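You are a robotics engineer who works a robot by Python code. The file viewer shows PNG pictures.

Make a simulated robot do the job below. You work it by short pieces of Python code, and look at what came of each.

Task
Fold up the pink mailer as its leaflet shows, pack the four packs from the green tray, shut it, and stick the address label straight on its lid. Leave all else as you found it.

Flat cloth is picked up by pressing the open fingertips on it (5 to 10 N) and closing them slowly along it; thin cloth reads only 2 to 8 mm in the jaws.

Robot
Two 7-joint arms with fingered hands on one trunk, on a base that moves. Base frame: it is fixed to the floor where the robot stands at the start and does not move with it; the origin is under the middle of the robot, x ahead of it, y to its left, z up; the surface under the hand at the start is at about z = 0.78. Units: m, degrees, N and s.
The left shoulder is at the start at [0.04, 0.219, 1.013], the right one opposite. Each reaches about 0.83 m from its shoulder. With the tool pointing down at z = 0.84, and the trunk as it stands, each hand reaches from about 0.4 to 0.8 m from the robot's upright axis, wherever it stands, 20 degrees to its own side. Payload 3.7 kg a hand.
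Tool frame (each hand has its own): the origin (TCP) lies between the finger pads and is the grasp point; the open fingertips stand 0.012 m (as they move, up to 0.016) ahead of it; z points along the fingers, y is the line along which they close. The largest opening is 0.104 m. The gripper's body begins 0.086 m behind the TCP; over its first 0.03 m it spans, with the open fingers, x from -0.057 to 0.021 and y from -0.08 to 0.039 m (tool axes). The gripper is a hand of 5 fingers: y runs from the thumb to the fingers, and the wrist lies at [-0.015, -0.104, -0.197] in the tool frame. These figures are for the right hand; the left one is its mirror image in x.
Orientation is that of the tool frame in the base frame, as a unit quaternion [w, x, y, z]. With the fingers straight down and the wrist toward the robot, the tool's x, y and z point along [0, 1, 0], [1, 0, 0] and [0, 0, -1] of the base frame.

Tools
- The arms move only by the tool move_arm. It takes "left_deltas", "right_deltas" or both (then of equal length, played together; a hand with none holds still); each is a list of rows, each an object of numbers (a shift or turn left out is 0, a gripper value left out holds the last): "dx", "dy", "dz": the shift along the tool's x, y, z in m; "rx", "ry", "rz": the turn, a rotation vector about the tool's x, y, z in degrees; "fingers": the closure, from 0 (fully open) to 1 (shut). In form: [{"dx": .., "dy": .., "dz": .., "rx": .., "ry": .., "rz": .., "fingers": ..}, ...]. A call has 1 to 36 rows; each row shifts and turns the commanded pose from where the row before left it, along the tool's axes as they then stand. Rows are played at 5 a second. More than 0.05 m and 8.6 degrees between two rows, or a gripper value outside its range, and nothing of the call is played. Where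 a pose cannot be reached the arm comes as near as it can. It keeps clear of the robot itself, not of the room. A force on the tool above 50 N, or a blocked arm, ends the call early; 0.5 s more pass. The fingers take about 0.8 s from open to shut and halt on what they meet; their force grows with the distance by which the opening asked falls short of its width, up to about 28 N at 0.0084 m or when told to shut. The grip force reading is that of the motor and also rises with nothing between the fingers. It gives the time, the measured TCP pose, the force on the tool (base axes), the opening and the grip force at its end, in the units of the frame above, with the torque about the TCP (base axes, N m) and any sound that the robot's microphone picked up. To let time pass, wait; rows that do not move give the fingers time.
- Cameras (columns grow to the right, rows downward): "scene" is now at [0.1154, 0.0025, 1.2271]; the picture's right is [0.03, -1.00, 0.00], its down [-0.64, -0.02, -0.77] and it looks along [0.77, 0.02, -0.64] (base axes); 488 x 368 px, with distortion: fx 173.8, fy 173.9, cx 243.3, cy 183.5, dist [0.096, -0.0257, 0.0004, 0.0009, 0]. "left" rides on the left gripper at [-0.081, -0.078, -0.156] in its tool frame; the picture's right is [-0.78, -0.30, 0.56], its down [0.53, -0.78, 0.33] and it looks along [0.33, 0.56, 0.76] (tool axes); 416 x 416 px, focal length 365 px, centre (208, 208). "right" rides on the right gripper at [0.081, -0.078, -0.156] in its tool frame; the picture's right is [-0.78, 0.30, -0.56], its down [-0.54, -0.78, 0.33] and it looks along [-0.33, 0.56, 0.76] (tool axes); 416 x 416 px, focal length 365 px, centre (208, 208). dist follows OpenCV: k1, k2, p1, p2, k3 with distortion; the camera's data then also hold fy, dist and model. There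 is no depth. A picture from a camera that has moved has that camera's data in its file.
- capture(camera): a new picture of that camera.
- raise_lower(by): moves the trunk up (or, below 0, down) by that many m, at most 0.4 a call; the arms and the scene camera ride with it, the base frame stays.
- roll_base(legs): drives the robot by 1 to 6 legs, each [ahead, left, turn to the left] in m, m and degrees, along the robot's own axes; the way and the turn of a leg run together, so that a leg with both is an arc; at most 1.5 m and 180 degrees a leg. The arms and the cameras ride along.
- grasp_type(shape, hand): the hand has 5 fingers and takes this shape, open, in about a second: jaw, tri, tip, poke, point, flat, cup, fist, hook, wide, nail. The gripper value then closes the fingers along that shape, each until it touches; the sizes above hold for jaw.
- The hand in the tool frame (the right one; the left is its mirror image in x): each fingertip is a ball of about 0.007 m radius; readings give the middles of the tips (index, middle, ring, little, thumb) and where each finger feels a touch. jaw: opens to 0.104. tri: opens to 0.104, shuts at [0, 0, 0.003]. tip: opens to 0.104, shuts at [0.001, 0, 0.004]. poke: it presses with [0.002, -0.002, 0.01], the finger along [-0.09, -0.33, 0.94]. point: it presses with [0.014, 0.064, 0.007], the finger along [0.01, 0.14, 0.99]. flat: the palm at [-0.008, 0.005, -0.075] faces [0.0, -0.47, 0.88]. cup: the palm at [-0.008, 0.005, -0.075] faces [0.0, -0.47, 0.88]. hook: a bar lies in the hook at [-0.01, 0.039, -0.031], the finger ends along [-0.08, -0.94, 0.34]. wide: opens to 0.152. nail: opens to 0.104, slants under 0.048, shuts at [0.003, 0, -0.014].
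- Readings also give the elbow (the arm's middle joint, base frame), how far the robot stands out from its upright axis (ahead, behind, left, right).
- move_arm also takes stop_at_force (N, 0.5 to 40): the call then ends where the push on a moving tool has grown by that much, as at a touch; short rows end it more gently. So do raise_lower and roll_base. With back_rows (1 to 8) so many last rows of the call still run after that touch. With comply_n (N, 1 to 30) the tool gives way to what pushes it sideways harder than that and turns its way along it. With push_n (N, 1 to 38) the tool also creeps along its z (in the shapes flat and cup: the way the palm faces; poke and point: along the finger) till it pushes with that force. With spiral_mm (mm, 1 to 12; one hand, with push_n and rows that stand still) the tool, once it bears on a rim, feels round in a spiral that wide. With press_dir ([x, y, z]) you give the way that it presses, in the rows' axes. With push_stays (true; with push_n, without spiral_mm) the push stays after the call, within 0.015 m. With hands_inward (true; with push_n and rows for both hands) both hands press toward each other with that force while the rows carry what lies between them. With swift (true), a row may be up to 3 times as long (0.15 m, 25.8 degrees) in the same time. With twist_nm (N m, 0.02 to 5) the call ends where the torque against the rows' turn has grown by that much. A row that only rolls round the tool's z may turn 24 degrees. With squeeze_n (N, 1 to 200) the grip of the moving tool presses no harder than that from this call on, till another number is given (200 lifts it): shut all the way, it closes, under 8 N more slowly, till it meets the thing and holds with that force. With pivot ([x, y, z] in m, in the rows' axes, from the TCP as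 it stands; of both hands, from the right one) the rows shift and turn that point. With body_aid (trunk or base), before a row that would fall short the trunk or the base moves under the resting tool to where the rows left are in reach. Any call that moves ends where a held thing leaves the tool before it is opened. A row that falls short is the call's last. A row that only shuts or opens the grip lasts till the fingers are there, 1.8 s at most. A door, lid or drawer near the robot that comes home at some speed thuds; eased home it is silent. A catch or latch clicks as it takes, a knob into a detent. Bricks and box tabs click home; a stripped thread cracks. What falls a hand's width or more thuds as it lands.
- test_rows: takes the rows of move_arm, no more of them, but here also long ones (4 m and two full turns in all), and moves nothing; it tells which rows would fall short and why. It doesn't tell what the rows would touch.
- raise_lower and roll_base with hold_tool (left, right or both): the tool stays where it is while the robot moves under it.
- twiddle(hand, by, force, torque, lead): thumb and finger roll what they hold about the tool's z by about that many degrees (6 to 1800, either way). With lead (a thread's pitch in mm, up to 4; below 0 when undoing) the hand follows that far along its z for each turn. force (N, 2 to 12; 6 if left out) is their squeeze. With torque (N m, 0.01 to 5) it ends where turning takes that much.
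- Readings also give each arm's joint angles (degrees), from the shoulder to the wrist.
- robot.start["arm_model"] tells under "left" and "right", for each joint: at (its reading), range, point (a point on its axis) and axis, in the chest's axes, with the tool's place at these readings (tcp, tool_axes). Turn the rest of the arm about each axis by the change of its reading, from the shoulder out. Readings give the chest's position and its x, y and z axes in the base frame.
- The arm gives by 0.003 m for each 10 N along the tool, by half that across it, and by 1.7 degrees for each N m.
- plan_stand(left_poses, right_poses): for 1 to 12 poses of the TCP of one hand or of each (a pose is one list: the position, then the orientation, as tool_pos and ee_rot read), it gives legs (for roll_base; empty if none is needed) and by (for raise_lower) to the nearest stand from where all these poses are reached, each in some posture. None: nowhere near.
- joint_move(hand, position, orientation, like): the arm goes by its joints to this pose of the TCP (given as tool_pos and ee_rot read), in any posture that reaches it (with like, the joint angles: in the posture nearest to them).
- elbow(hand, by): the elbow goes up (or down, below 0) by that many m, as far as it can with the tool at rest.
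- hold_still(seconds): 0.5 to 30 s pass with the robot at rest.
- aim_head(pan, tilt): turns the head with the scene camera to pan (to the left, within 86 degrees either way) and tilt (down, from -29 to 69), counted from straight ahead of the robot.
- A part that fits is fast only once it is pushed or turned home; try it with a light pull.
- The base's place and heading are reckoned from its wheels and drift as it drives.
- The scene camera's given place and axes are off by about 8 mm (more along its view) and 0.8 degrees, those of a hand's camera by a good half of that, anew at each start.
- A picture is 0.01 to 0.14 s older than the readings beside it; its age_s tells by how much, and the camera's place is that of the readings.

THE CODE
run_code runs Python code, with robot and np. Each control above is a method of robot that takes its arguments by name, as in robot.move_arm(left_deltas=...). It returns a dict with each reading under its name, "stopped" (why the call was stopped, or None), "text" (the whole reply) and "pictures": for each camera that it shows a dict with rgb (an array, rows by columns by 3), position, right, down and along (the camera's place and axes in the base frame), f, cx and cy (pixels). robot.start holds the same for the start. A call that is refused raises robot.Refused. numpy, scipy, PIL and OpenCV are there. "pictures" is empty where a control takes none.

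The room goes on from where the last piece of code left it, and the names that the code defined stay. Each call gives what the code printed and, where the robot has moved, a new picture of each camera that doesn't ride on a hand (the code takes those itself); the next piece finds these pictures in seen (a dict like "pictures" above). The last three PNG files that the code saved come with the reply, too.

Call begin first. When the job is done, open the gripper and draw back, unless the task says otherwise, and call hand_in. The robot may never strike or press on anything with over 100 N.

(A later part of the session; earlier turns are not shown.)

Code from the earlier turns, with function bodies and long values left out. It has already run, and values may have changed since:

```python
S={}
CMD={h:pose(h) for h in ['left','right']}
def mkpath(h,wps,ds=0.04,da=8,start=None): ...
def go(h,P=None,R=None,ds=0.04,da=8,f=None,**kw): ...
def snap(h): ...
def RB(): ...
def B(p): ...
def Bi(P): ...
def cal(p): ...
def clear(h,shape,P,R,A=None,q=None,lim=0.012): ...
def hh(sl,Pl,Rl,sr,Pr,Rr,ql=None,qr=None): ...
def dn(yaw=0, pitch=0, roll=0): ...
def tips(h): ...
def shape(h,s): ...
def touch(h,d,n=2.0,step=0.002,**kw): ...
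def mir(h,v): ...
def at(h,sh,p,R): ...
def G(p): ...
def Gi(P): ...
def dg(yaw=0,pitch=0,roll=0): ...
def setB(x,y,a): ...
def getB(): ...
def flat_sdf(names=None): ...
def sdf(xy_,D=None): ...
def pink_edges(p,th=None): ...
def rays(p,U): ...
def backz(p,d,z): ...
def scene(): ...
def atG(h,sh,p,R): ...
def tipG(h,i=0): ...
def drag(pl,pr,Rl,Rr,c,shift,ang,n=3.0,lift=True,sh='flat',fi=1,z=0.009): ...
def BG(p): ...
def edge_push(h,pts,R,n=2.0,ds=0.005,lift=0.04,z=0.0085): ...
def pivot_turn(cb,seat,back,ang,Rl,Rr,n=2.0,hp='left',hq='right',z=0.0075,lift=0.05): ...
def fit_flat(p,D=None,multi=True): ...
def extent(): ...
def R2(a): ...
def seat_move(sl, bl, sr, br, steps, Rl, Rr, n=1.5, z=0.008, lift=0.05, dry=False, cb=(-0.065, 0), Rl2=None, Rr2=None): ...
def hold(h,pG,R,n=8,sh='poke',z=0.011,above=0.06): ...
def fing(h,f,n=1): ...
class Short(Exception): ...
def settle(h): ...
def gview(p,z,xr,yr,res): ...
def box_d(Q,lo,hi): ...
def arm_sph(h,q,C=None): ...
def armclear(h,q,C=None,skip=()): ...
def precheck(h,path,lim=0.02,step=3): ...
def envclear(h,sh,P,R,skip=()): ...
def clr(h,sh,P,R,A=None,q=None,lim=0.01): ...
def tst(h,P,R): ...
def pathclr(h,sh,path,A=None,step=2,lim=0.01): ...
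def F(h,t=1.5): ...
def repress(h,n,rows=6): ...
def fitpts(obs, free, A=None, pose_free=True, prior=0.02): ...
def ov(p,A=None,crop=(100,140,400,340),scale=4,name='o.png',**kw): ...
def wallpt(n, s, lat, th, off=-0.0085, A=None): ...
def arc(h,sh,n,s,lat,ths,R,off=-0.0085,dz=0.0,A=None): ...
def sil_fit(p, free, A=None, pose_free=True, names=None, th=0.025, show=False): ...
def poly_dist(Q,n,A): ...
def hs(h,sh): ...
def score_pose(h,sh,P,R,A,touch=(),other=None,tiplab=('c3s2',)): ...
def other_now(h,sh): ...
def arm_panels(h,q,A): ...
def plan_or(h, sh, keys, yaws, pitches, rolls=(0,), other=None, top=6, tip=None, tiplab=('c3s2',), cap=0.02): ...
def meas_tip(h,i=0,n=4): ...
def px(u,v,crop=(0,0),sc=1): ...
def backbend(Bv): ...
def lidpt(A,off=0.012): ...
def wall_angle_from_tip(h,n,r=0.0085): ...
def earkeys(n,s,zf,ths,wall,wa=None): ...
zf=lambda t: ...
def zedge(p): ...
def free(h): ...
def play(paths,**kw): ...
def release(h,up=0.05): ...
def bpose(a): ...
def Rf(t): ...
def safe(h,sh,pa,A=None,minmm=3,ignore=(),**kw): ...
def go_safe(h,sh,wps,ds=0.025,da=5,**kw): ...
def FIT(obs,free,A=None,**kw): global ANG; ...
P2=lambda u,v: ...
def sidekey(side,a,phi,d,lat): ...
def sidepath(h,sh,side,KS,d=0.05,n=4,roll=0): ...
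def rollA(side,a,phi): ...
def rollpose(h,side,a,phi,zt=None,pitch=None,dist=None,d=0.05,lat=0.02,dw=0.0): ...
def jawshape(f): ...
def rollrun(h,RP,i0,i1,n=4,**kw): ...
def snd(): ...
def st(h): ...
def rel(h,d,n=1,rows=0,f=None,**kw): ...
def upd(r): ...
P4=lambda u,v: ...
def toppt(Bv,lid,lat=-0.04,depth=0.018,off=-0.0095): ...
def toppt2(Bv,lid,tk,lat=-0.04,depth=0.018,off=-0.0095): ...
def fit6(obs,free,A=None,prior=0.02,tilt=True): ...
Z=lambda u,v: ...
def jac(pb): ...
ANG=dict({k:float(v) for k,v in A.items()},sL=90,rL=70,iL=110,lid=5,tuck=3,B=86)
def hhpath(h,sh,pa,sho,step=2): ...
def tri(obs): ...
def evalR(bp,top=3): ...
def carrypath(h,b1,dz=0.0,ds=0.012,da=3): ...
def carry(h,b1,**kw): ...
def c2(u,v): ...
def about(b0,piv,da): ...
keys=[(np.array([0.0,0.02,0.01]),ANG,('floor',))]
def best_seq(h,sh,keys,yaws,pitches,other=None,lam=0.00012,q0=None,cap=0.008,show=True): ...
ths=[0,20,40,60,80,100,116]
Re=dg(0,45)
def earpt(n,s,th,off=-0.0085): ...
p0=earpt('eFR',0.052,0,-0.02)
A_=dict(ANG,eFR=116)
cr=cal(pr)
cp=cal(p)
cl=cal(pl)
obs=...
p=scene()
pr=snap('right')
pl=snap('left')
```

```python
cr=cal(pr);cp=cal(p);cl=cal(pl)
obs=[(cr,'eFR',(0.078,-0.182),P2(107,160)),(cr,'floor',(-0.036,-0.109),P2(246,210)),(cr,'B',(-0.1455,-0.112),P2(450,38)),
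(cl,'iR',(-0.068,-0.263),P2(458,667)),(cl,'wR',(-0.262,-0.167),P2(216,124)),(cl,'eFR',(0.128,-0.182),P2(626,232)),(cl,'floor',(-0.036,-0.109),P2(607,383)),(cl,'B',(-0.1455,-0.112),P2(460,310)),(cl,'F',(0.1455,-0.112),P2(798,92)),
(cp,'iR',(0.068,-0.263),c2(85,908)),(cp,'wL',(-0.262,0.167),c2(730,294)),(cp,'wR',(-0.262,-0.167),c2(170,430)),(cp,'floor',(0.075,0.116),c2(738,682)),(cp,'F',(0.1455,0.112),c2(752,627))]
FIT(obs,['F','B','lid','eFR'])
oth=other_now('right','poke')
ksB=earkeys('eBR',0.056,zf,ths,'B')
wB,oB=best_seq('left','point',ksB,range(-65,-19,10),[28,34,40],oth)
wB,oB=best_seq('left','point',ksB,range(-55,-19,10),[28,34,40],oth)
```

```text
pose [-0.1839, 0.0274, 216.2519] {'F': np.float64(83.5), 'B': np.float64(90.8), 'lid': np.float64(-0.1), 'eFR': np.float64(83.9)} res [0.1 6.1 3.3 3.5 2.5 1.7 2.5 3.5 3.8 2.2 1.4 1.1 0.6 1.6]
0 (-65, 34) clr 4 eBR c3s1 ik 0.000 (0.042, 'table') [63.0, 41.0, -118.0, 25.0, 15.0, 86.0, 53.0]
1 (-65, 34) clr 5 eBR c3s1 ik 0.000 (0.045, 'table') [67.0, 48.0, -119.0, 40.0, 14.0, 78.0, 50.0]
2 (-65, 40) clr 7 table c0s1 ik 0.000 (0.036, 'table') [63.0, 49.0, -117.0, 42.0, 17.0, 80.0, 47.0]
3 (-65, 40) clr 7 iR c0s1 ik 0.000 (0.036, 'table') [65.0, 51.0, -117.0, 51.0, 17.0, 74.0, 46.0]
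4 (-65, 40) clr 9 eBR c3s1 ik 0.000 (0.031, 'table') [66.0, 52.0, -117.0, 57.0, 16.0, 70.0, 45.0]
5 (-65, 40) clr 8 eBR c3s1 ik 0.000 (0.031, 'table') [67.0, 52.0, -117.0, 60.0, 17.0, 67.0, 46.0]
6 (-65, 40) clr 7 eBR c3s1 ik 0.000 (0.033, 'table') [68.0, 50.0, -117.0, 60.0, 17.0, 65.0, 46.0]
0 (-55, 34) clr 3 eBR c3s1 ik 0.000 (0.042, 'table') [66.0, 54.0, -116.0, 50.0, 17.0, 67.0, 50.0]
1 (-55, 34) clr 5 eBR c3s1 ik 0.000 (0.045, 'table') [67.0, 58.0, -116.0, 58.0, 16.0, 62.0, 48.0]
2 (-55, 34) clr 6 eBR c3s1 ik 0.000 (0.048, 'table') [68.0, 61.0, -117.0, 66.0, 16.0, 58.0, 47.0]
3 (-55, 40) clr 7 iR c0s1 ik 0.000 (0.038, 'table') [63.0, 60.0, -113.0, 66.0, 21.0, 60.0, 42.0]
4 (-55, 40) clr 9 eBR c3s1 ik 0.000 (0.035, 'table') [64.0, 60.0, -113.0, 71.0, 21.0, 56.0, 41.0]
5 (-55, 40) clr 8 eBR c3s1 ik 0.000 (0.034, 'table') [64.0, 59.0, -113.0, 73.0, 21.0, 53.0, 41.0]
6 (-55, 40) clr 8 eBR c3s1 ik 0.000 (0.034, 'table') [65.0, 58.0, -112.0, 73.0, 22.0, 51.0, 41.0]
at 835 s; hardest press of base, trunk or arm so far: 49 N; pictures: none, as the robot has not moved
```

```python
def Rb_(t): return dg(-55,34+6*min(max(t,0),60)/60)
p0=earpt('eBR',0.056,0,-0.018)
go_safe('left','point',[at('left','point',p0+[0,-0.05,0.04],Rb_(0)),at('left','point',p0+[0,-0.03,0.004],Rb_(0)),at('left','point',p0,Rb_(0))],ds=0.015)
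print(S['left_joint angles'])
for seg in ([0,8,16,24],[32,40,48,56],[64,72,80,88],[95,102,109,114,118,121]):
    pa=mkpath('left',[at('left','point',earpt('eBR',0.056,t),Rb_(t)) for t in seg],ds=0.006)
    play({'left':pa},quiet=True);st('left');print('  R',S['right_ft_force'])
    if np.linalg.norm(S['left_ft_force'])>6: break
p=scene();pr=snap('right');A_=dict(ANG,eBR=seg[-1])
ov(p,A_,crop=(140,120,320,290),scale=6,name='a.png');ov(pr,A_,crop=None,scale=2,name='c.png')
```

```text
[65.5, 52.9, -114.4, 47.3, 14.9, 68.0, 51.6]
[-0.0733 -0.2182 -0.0136] gap 0.096 grip 0.0 F [-1.4 -0.6 -0.7] []
  R [-2.1, 1.6, 13.7]
[-0.0475 -0.1996 -0.0109] gap 0.0 grip 0.1 F [-0.4 -2.1  0.1] []
  R [-1.7, 0.1, 13.7]
[-0.0329 -0.1724 -0.0063] gap 0.0 grip 0.0 F [ 0.  -0.9 -1.3] []
  R [1.0, 1.2, 13.1]
[-0.0359 -0.1396 -0.0023] gap 0.096 grip 0.0 F [ 0.7 -1.6 -0.6] []
  R [-0.8, 0.4, 13.9]
at 847 s; hardest press of base, trunk or arm so far: 49 N; pictures: scene, a.png, c.png
```

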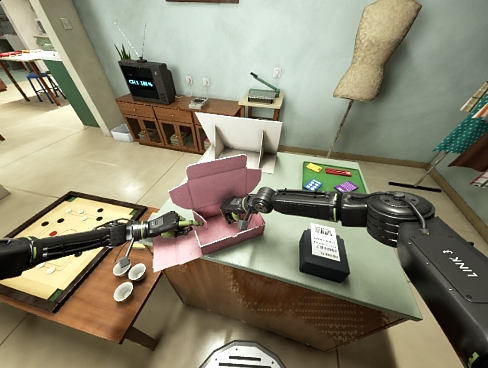

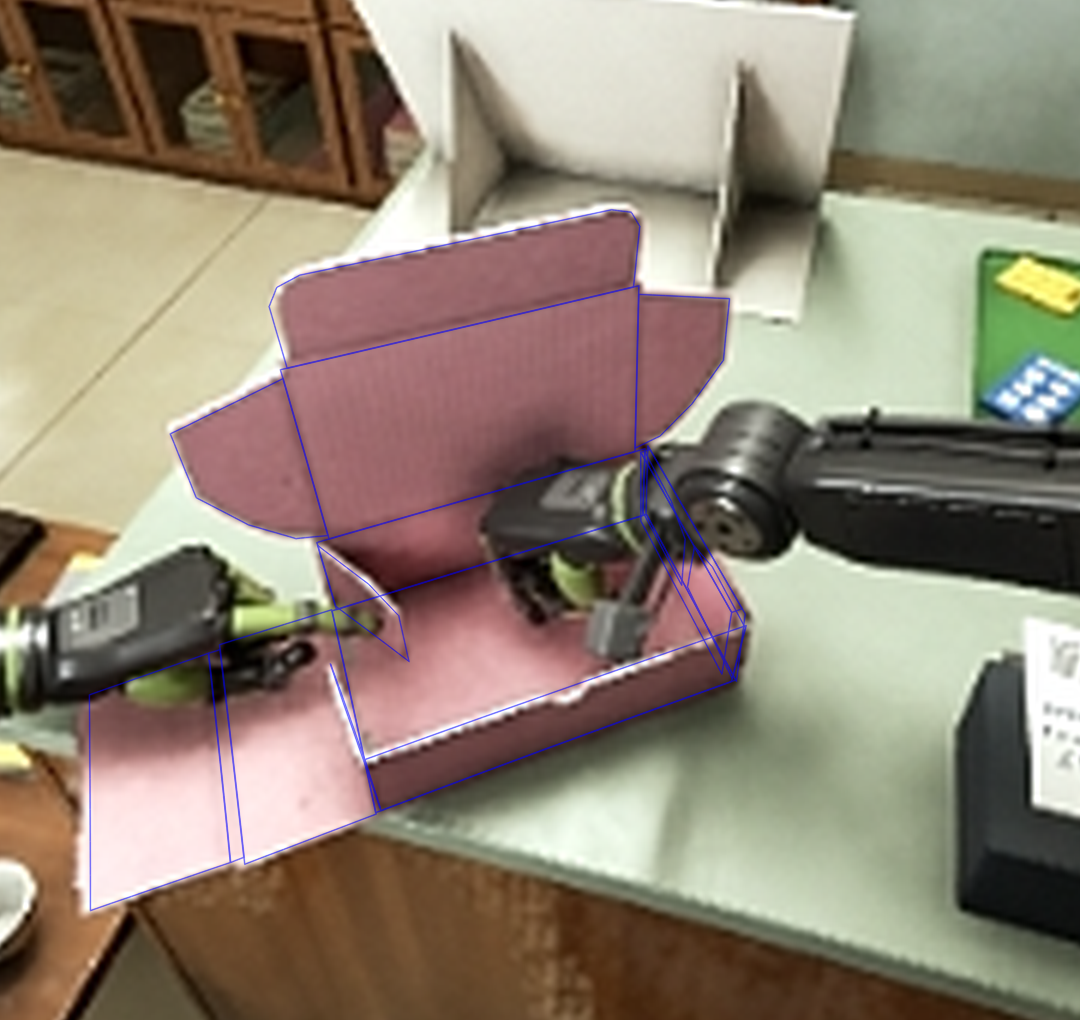

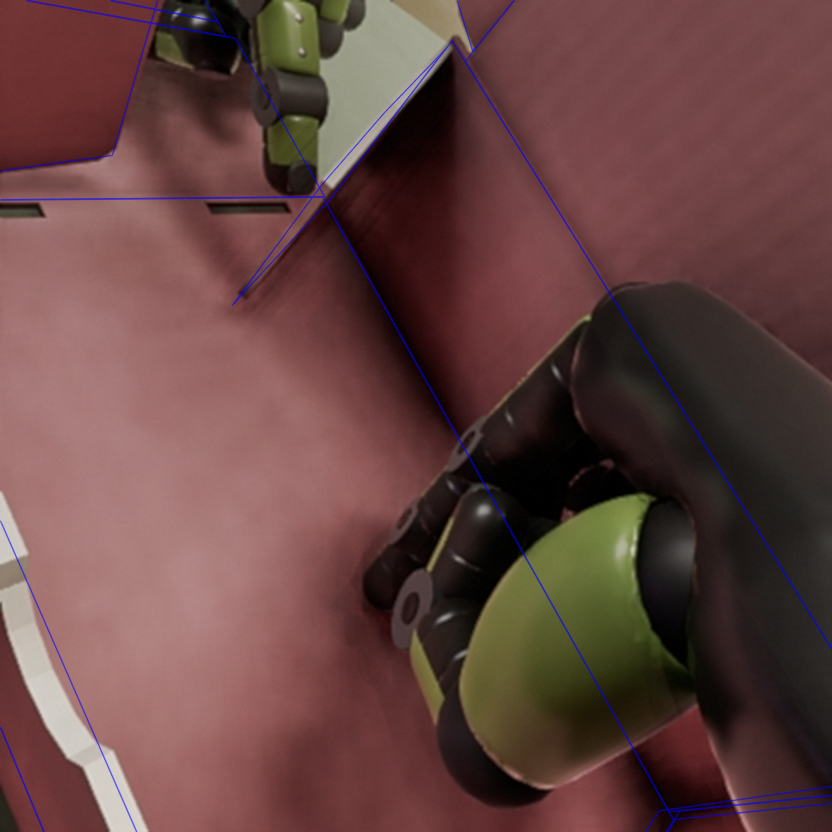

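```python
play({'left':mkpath('left',[at('left','point',earpt('eBR',0.056,t)+[0,0,dz],Rb_(t)) for t,dz in ((100,0),(80,0.005),(62,0.012))],ds=0.012)},quiet=True)
ANG['eBR']=83
go_safe('left','point',[at('left','point',[-0.02,-0.19,0.08],dg(-45,40)),at('left','point',[0.09,-0.16,0.085],dg(-20,40))])
oth=other_now('right','poke')
ks=[(wallpt('F',0.058,-0.08,t),dict(ANG,F=t),('F',)) for t in (75,83,92)]
w,o=best_seq('left','point',ks,range(-30,16,15),[25,40,55],oth)
```

```text
0 (15, 55) clr 8 F c3s1 ik 0.000 (0.111, 'table') [17.0, 41.0, -94.0, 114.0, 103.0, 93.0, -74.0]
1 (15, 55) clr 10 F c3s1 ik 0.000 (0.107, 'table') [17.0, 41.0, -94.0, 115.0, 104.0, 92.0, -74.0]
2 (15, 55) clr 12 F c3s1 ik 0.000 (0.102, 'table') [18.0, 42.0, -93.0, 115.0, 105.0, 92.0, -73.0]
at 851 s; hardest press of base, trunk or arm so far: 49 N; pictures: scene
```

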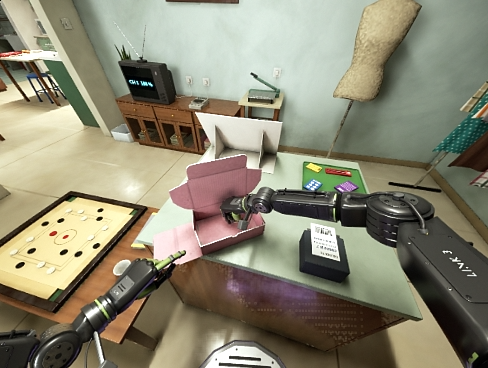

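```python
Rf=dg(5,52)
go_safe('left','point',[at('left','point',[0.115,-0.12,0.075],Rf),at('left','point',wallpt('F',0.058,-0.085,74),Rf)])
for t in (82,86,89,91,93,95):
    go('left',*at('left','point',wallpt('F',0.058,-0.085,t),Rf),ds=0.003,quiet=True);upd(robot.hold_still(seconds=0.5));f=np.array(S['left_mean force'])@RB();print(t,f.round(1),Bi(tips('left')[0]).round(4))
    if f[0]>3.5: break
pr=snap('right');ov(pr,dict(ANG,F=90),crop=None,scale=2,name='b.png')
go('left',*at('left','point',wallpt('F',0.058,-0.085,72),Rf),ds=0.006,quiet=True)
p=scene();pr=snap('right');ANG['F']=88
ov(p,crop=(140,120,320,290),scale=6,name='a.png');ov(pr,crop=None,scale=2,name='c.png')
```

```text
82 [ 0.2  0.1 -0.2] [ 0.091  -0.0861  0.0575]
86 [ 0.8  0.6 -0.4] [ 0.086  -0.0846  0.0616]
89 [0.8 0.3 0.7] [ 0.0843 -0.0857  0.0606]
91 [ 3.3 -1.  -0. ] [ 0.0852 -0.0857  0.0596]
93 [ 3.7 -1.8 -2.4] [ 0.0813 -0.0863  0.0595]
at 862 s; hardest press of base, trunk or arm so far: 49 N; pictures: scene, b.png, a.png, c.png
```

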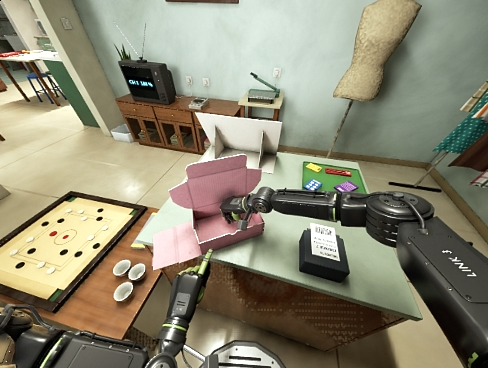

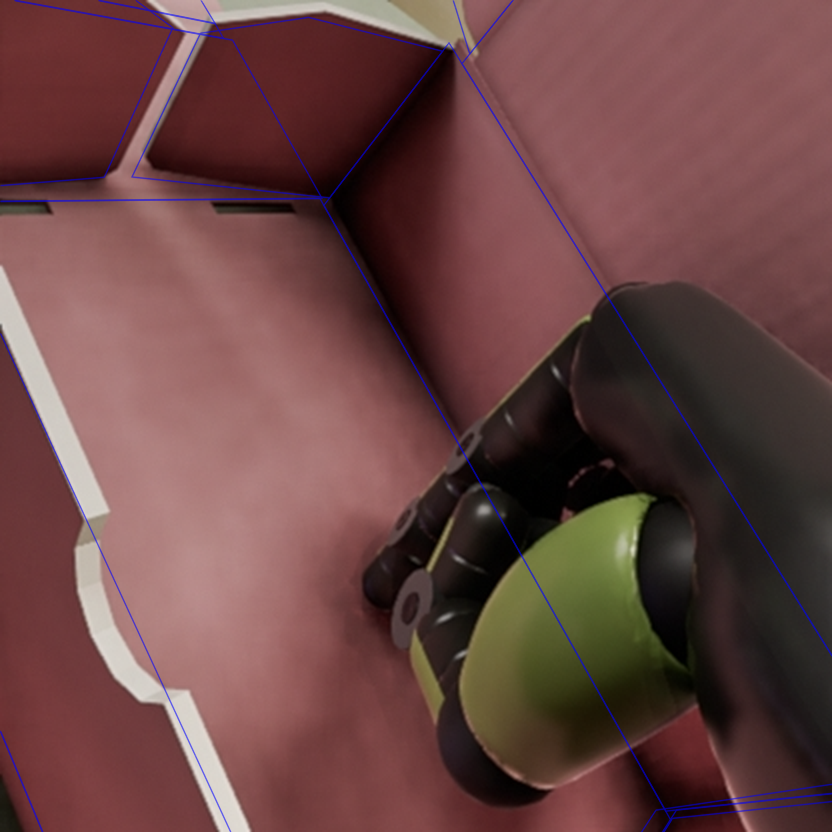

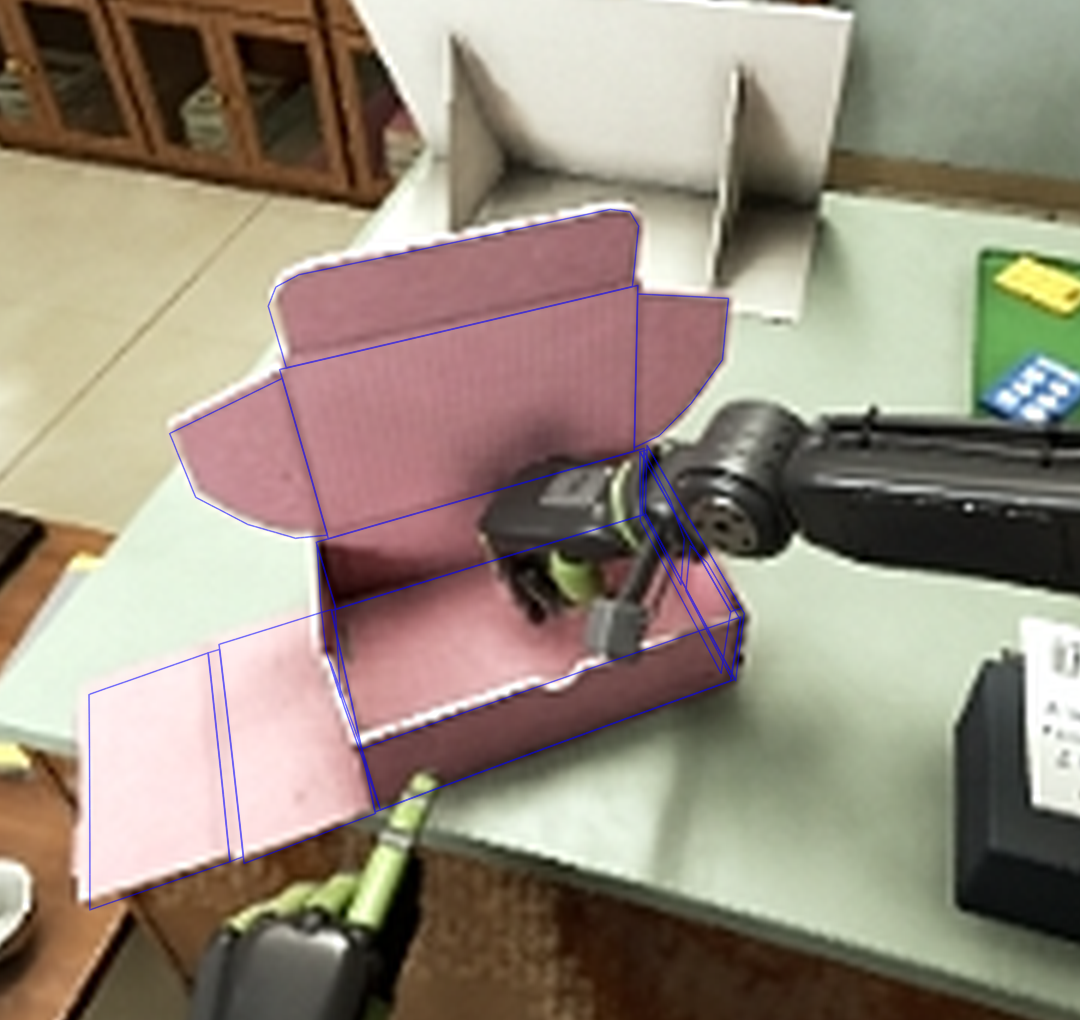

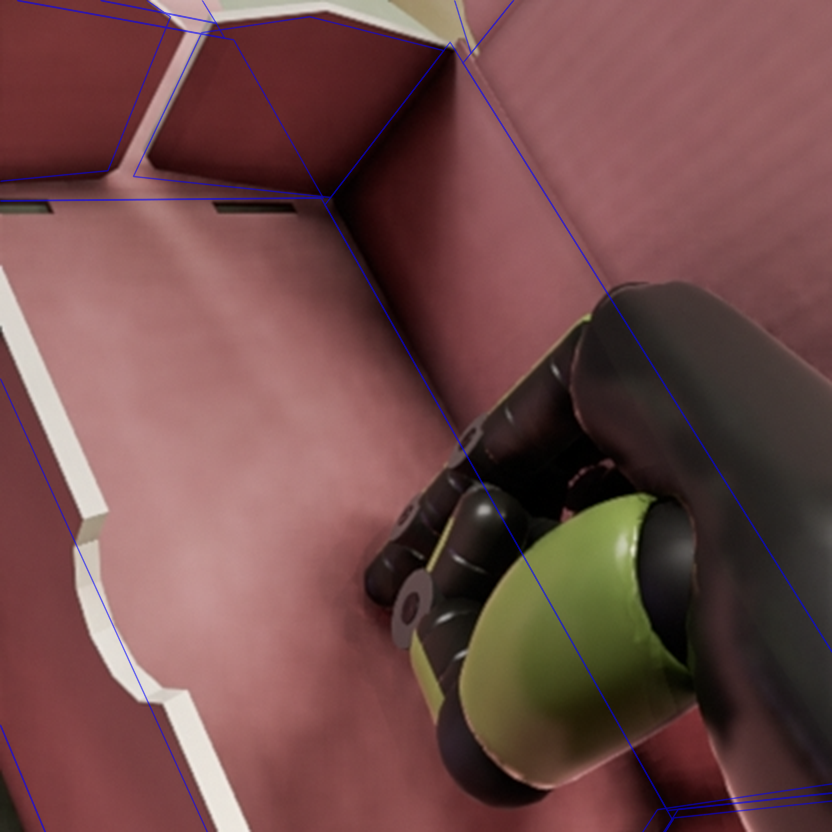

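```python
ANG.update(F=90.5,B=90,eFR=84,eBR=82)
oth=other_now('right','poke')
KS=[(0,0,.045),(12,4,.043),(28,10,.04),(45,18,.032),(60,25,.025),(75,35,.02),(90,45,.015),(90,70,.012),(90,100,.01)]
ks=[sidekey('R',a,ph,0.05,lat) for a,ph,lat in KS]
print(Gi(B(ks[0][0])))
wS,oS=best_seq('left','point',ks,range(-50,-19,10),[8,20,32,45,55,62],oth,lam=0.00003)
```

```text
[-0.36417452  0.19716672 -0.007     ]
0 (-50, 20) clr 3 iR c3s1 ik 0.000 (0.084, 'table') [10.0, 82.0, -53.0, 93.0, 163.0, -39.0, -117.0]
1 (-50, 8) clr 3 iR c3s1 ik 0.000 (0.112, 'table') [15.0, 89.0, -50.0, 105.0, 136.0, -35.0, -85.0]
2 (-50, 8) clr 1 iR c3s1 ik 0.000 (0.142, 'table') [17.0, 91.0, -47.0, 109.0, 132.0, -36.0, -77.0]
3 (-50, 62) clr 7 iR c3s1 ik 0.000 (0.087, 'table') [-8.0, 51.0, -11.0, 77.0, 163.0, -71.0, -120.0]
4 (-50, 55) clr 11 iR c3s1 ik 0.000 (0.106, 'table') [-7.0, 57.0, -13.0, 88.0, 160.0, -59.0, -113.0]
5 (-50, 45) clr 15 iR c3s1 ik 0.000 (0.124, 'table') [-0.0, 63.0, -20.0, 98.0, 153.0, -44.0, -102.0]
6 (-50, 32) clr 17 iR c3s1 ik 0.000 (0.147, 'table') [17.0, 67.0, -35.0, 105.0, 130.0, -35.0, -75.0]
7 (-50, 20) clr 18 wR palm ik 0.000 (0.152, 'table') [31.0, 65.0, -45.0, 107.0, 106.0, -39.0, -49.0]
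8 (-50, 8) clr 14 wR palm ik 0.000 (0.143, 'table') [39.0, 61.0, -50.0, 107.0, 89.0, -50.0, -32.0]
at 862 s; hardest press of base, trunk or arm so far: 49 N; pictures: none, as the robot has not moved
```

```python
KSR=[(0,0,.045,-44,60),(30,10,.038,-44,56),(60,25,.025,-45,46),(90,45,.015,-46,32)]
R0=dg(-44,60);k0=sidekey('R',0,0,0.05,0.045)[0]
wps=[at('left','point',[0.12,-0.20,0.08],dg(-15,52)),at('left','point',[0.06,-0.30,0.05],R0),at('left','point',k0+[0,-0.05,-0.012],R0),at('left','point',k0+[0,-0.02,-0.014],R0),at('left','point',k0+[0,0,-0.012],R0)]
pa=mkpath('left',wps,ds=0.02,da=5);print(len(pa),pathclr('left','point',pa,step=1),precheck('left',pa)[0])
go_safe('left','point',wps[:3]);go_safe('left','point',wps[3:],ds=0.01,minmm=1)
print(S['left_joint angles'])
pa,keys=sidepath('left','point','R',KSR,n=6)
play({'left':mkpath('left',[at('left','point',k0,R0)],ds=0.006)+pa[:6]},quiet=True);st('left');print(S['right_ft_force'])
p=scene();pl=snap('left');ov(p,keys[5][0],crop=(130,130,320,290),scale=5,name='a.png');ov(pl,keys[5][0],crop=None,scale=2,name='b.png')
```

```text
22 {'iR': (-4, 'c3s1', 21)} (0.089, 'table', 21)
Traceback (most recent call last):
  File "code156", line 5, in <module>
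    go_safe('left','point',wps[:3]);go_safe('left','point',wps[3:],ds=0.01,minmm=1)
                                    ~~~~~~~^^^^^^^^^^^^^^^^^^^^^^^^^^^^^^^^^^^^^^^^
  File "code85", line 2, in go_safe
    def go_safe(h,sh,wps,ds=0.025,da=5,**kw): return safe(h,sh,mkpath(h,wps,ds=ds,da=da),**kw)
                                                     ~~~~^^^^^^^^^^^^^^^^^^^^^^^^^^^^^^^^^^^^^
  File "code83", line 4, in safe
    if bad: raise Short(f'path {bad}')
            ^^^^^^^^^^^^^^^^^^^^^^^^^^
Short: path {'iR': (-4, 'c3s1', 5)}
at 866 s; hardest press of base, trunk or arm so far: 49 N; pictures: scene
```

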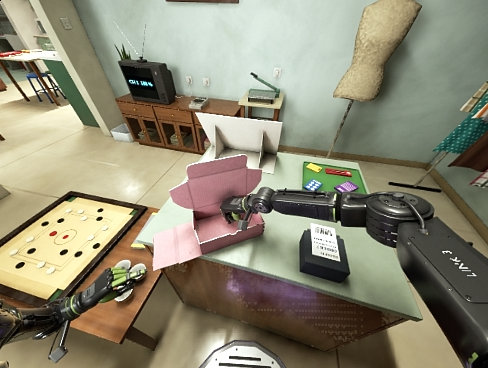

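```python
wps=[at('left','point',k0+[0,-0.045,-0.022],R0),at('left','point',k0+[0,0,-0.022],R0)]
go_safe('left','point',wps,ds=0.012,minmm=1)
print(S['left_joint angles'])
pa,keys=sidepath('left','point','R',KSR,n=6)
play({'left':mkpath('left',[at('left','point',k0,R0)],ds=0.006)+pa[:6]},quiet=True);st('left');print(S['right_ft_force'])
p=scene();pl=snap('left');ov(p,keys[5][0],crop=(130,130,320,290),scale=5,name='a.png');ov(pl,keys[5][0],crop=None,scale=2,name='b.png')
```

```text
[35.3, 52.4, -117.6, 47.4, 51.7, 94.9, 16.8]
[ 0.0293 -0.2639  0.0159] gap 0.0958 grip 0.0 F [ 0.3 -1.4 -1.9] []
[0.3, -0.1, 15.1]
at 870 s; hardest press of base, trunk or arm so far: 49 N; pictures: scene, a.png, b.png
```

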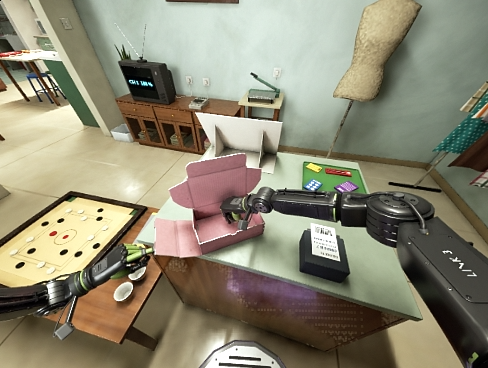

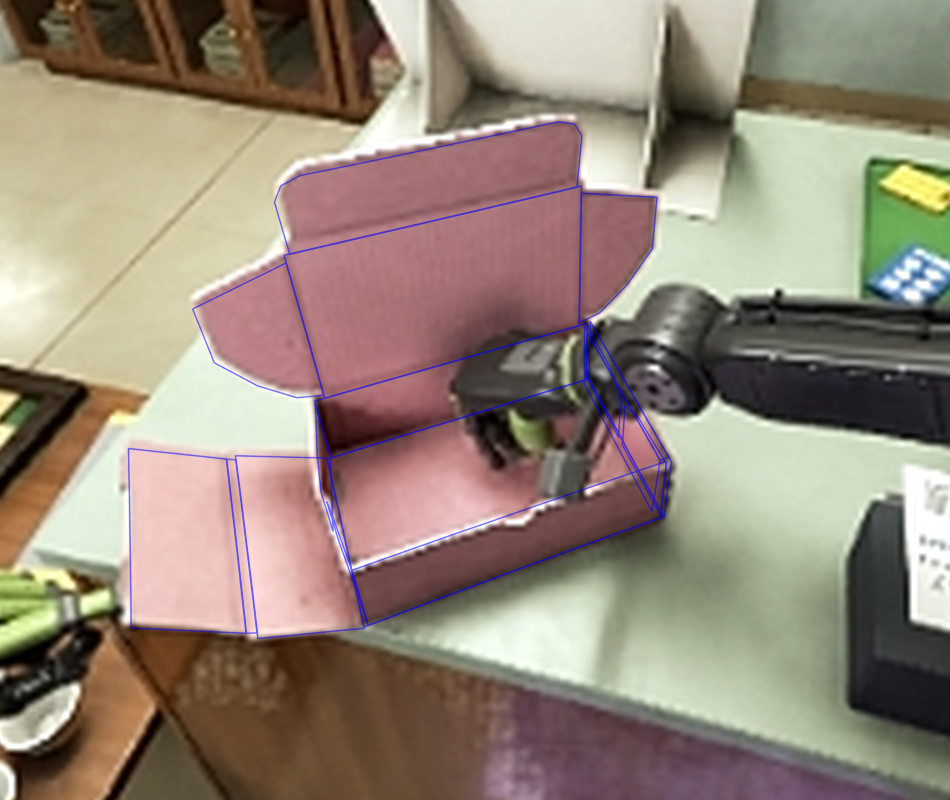

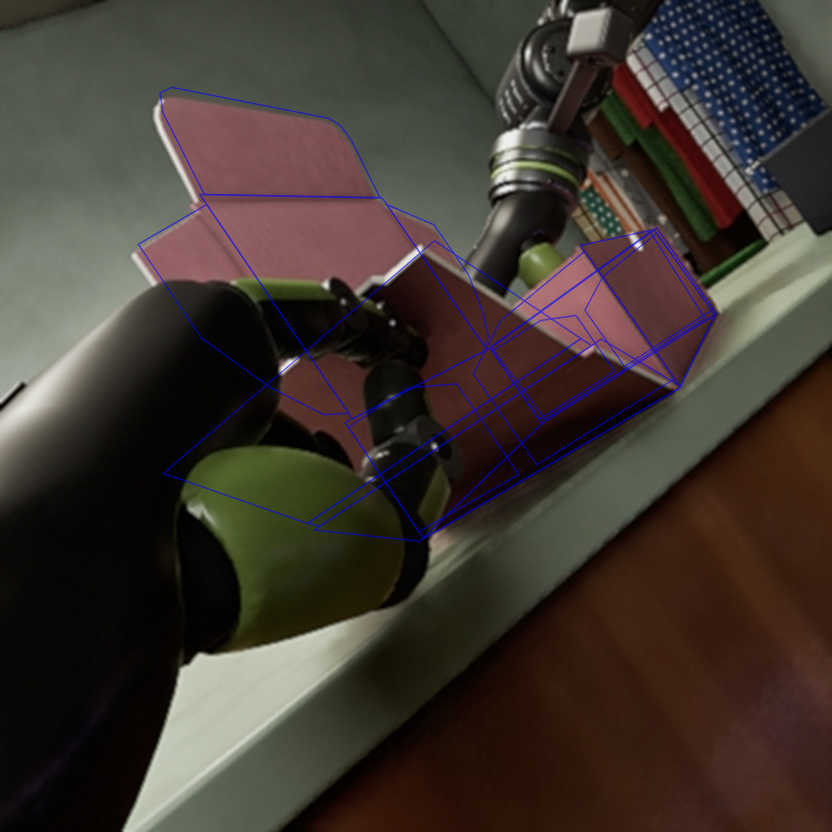

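```python
for i in (6,9,12,15):
    play({'left':mkpath('left',pa[i:i+3],ds=0.008)},quiet=True);st('left');print('  R',S['right_ft_force'],keys[i+2][0]['sR'])
    if np.linalg.norm(S['left_ft_force'])>7: break
A_=keys[i+2][0]
p=scene();pl=snap('left');pr=snap('right');ov(p,A_,crop=(130,130,320,290),scale=5,name='a.png');ov(pl,A_,crop=None,scale=2,name='b.png');ov(pr,A_,crop=None,scale=2,name='c.png')
```

```text
[ 0.0232 -0.2422  0.05  ] gap 0.0 grip 0.0 F [ 1.  -1.2 -0.9] []
  R [0.6, 0.7, 15.6] 45.0
[ 0.015  -0.2114  0.0761] gap 0.0959 grip 0.0 F [-0.4 -0.7 -0.1] []
  R [0.1, 0.2, 14.5] 60.0
[ 0.01   -0.1742  0.0896] gap 0.0002 grip 0.1 F [ 0.7 -0.4  0.6] []
  R [1.5, 0.1, 14.8] 75.0
[ 0.0072 -0.1375  0.0884] gap 0.0961 grip 0.2 F [ 0.6 -1.7  1.1] []
  R [1.2, 0.1, 14.9] 90.0
at 878 s; hardest press of base, trunk or arm so far: 49 N; pictures: scene, a.png, b.png, c.png
```

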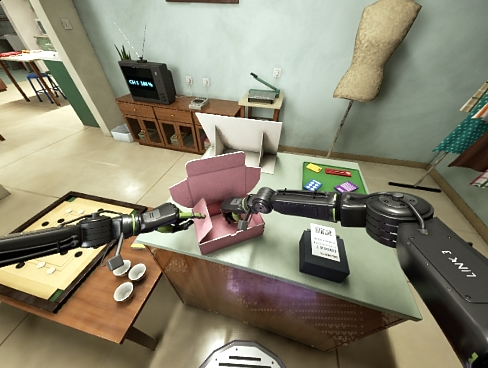

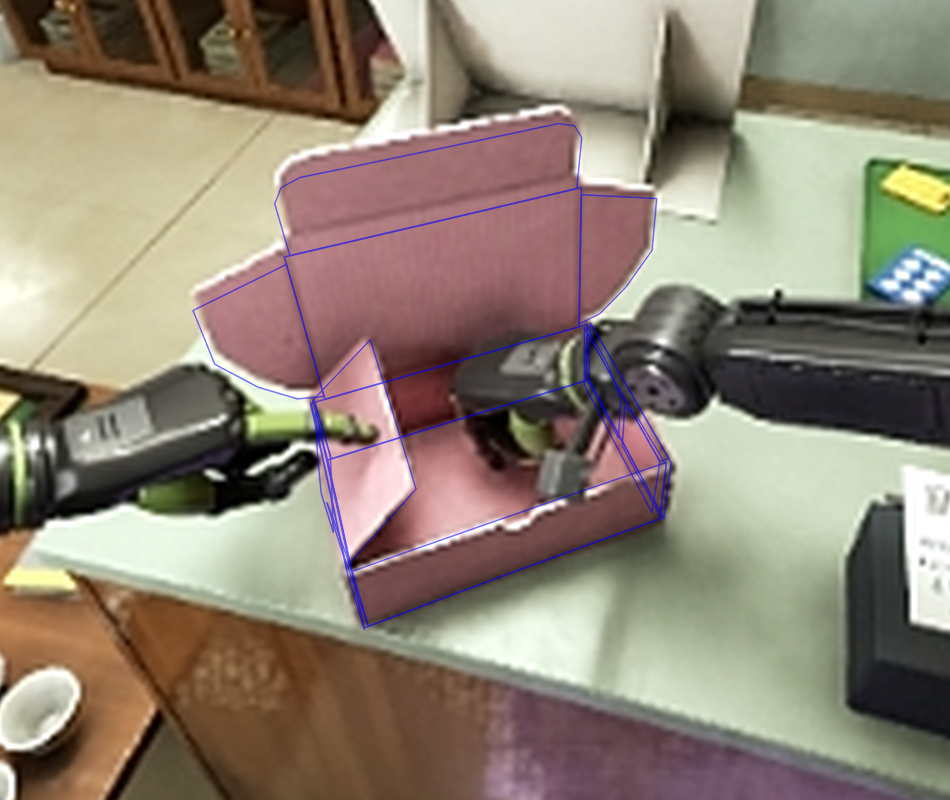

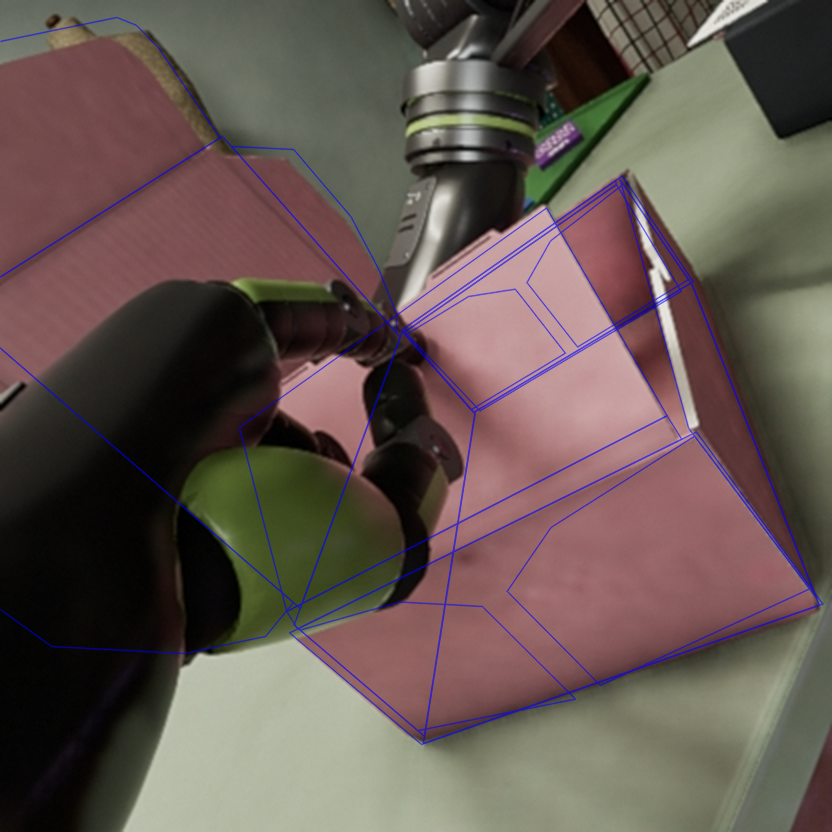

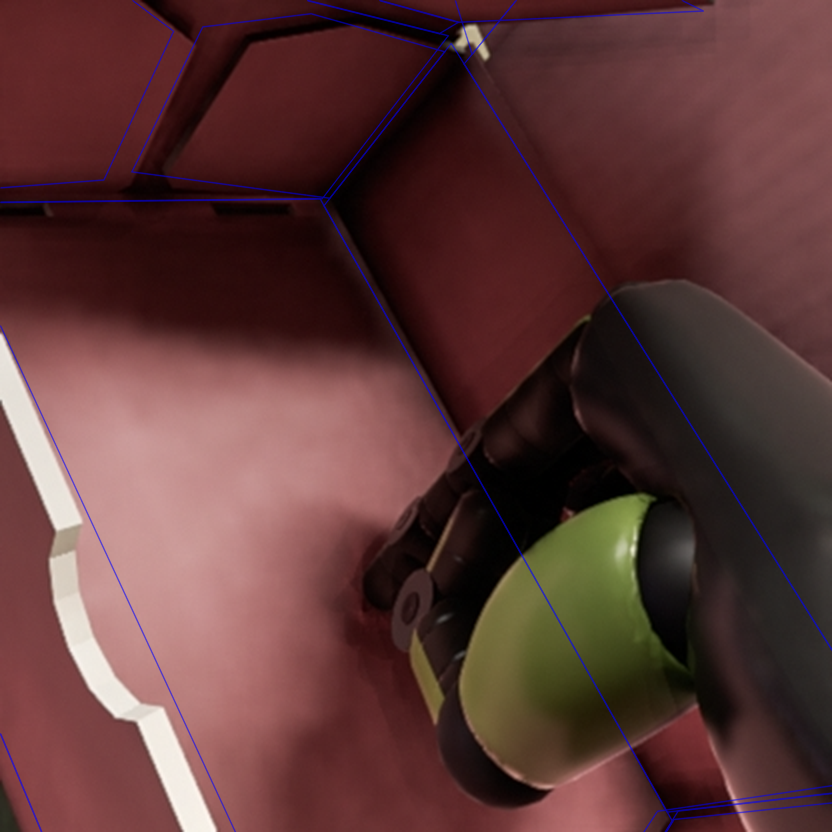

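```python
KS2=[(90,45,.015,-46,32),(90,100,.01,-48,8)]
pa2,keys2=sidepath('left','point','R',KS2,n=9)
print(hhpath('left','point',pa2,'poke'),[np.round(score_pose('left','point',*pa2[i],*keys2[i])[0],3) for i in (2,5,8)])
for i in (0,3,6):
    play({'left':pa2[i:i+3]},quiet=True);st('left');print('  R',S['right_ft_force'])
    if np.linalg.norm(S['left_ft_force'])>8: break
A_=keys2[i+2][0]
p=scene();pl=snap('left');ov(p,A_,crop=(130,130,320,290),scale=5,name='a.png');ov(pl,A_,crop=None,scale=2,name='b.png')
```

```text
(38, 'c3s1', 'palm', 8) [np.float64(0.018), np.float64(0.019), np.float64(0.016)]
[ 0.0048 -0.1288  0.0849] gap 0.0001 grip 0.1 F [ 1.  -0.6  1.7] []
  R [0.7, 0.1, 14.4]
[ 0.0025 -0.1228  0.0774] gap 0.0001 grip 0.1 F [ 1.4 -0.3  1.9] []
  R [0.2, 0.5, 15.2]
[ 0.0002 -0.1211  0.0698] gap 0.0962 grip 0.0 F [ 1.6 -0.1  2.1] []
  R [-0.1, 1.1, 15.0]
at 882 s; hardest press of base, trunk or arm so far: 49 N; pictures: scene, a.png, b.png
```

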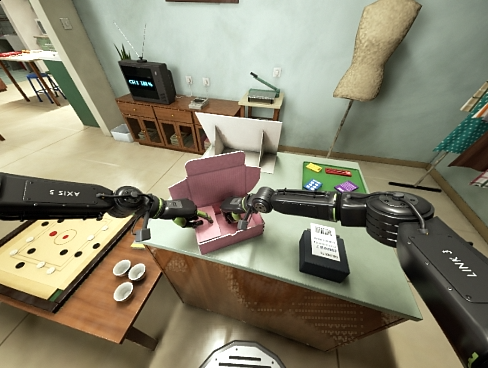

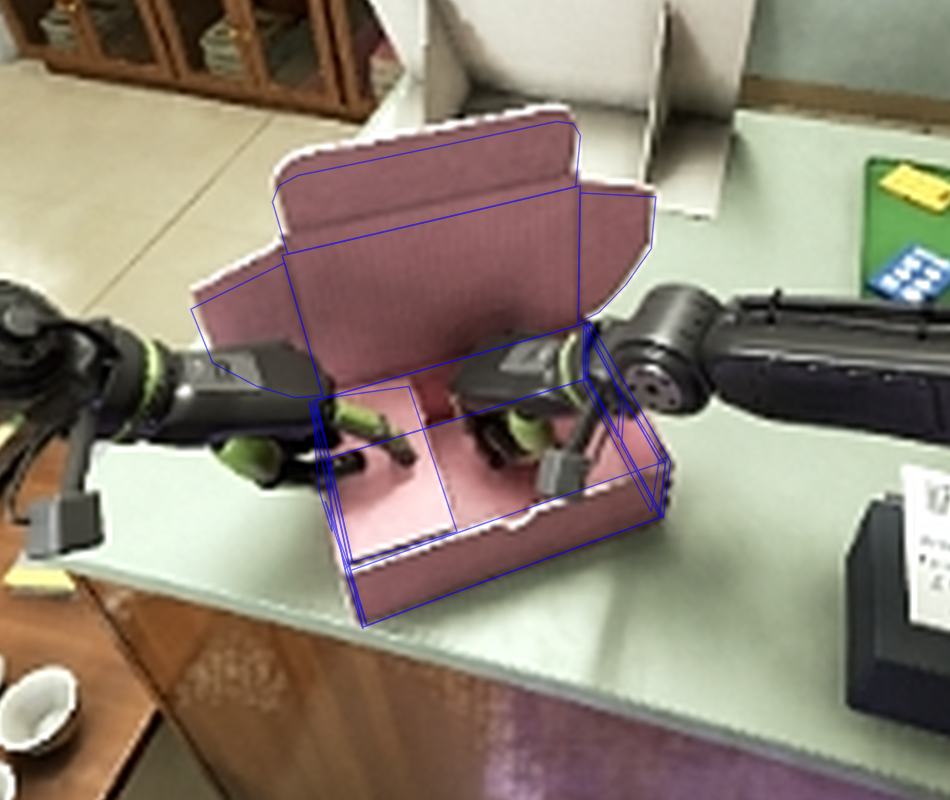

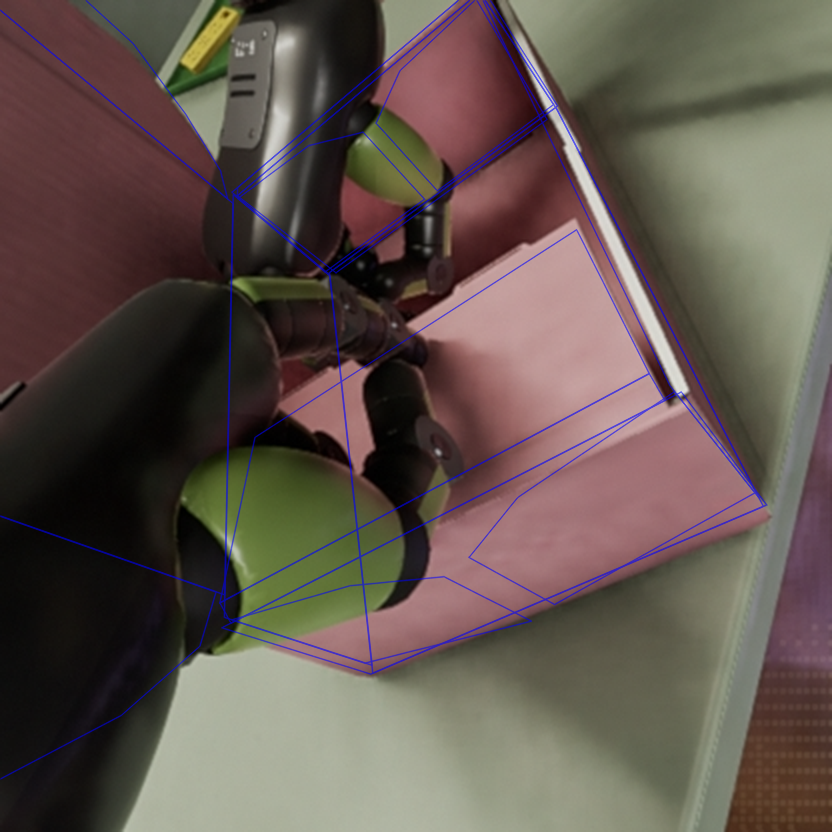

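```python
KS3=[(90,100,.01,-48,8),(75,75,.012,-48,22),(58,50,.015,-48,36),(48,38,.015,-48,40)]
pa3,_=sidepath('left','point','R',KS3,n=4)
play({'left':pa3},quiet=True)
go('left',CMD['left'][0]+RB()@[0.005,-0.035,0.035],None,ds=0.02,quiet=True)
A_=dict(ANG,sR=58,rR=25,iR=25)
p=scene();pl=snap('left');ov(p,A_,crop=(130,130,320,290),scale=5,name='a.png');ov(pl,A_,crop=None,scale=2,name='b.png');print(S['left_joint angles'])
```

```text
[65.8, 90.3, -102.8, 99.7, 8.6, 48.0, 53.0]
at 886 s; hardest press of base, trunk or arm so far: 49 N; pictures: scene, a.png, b.png
```

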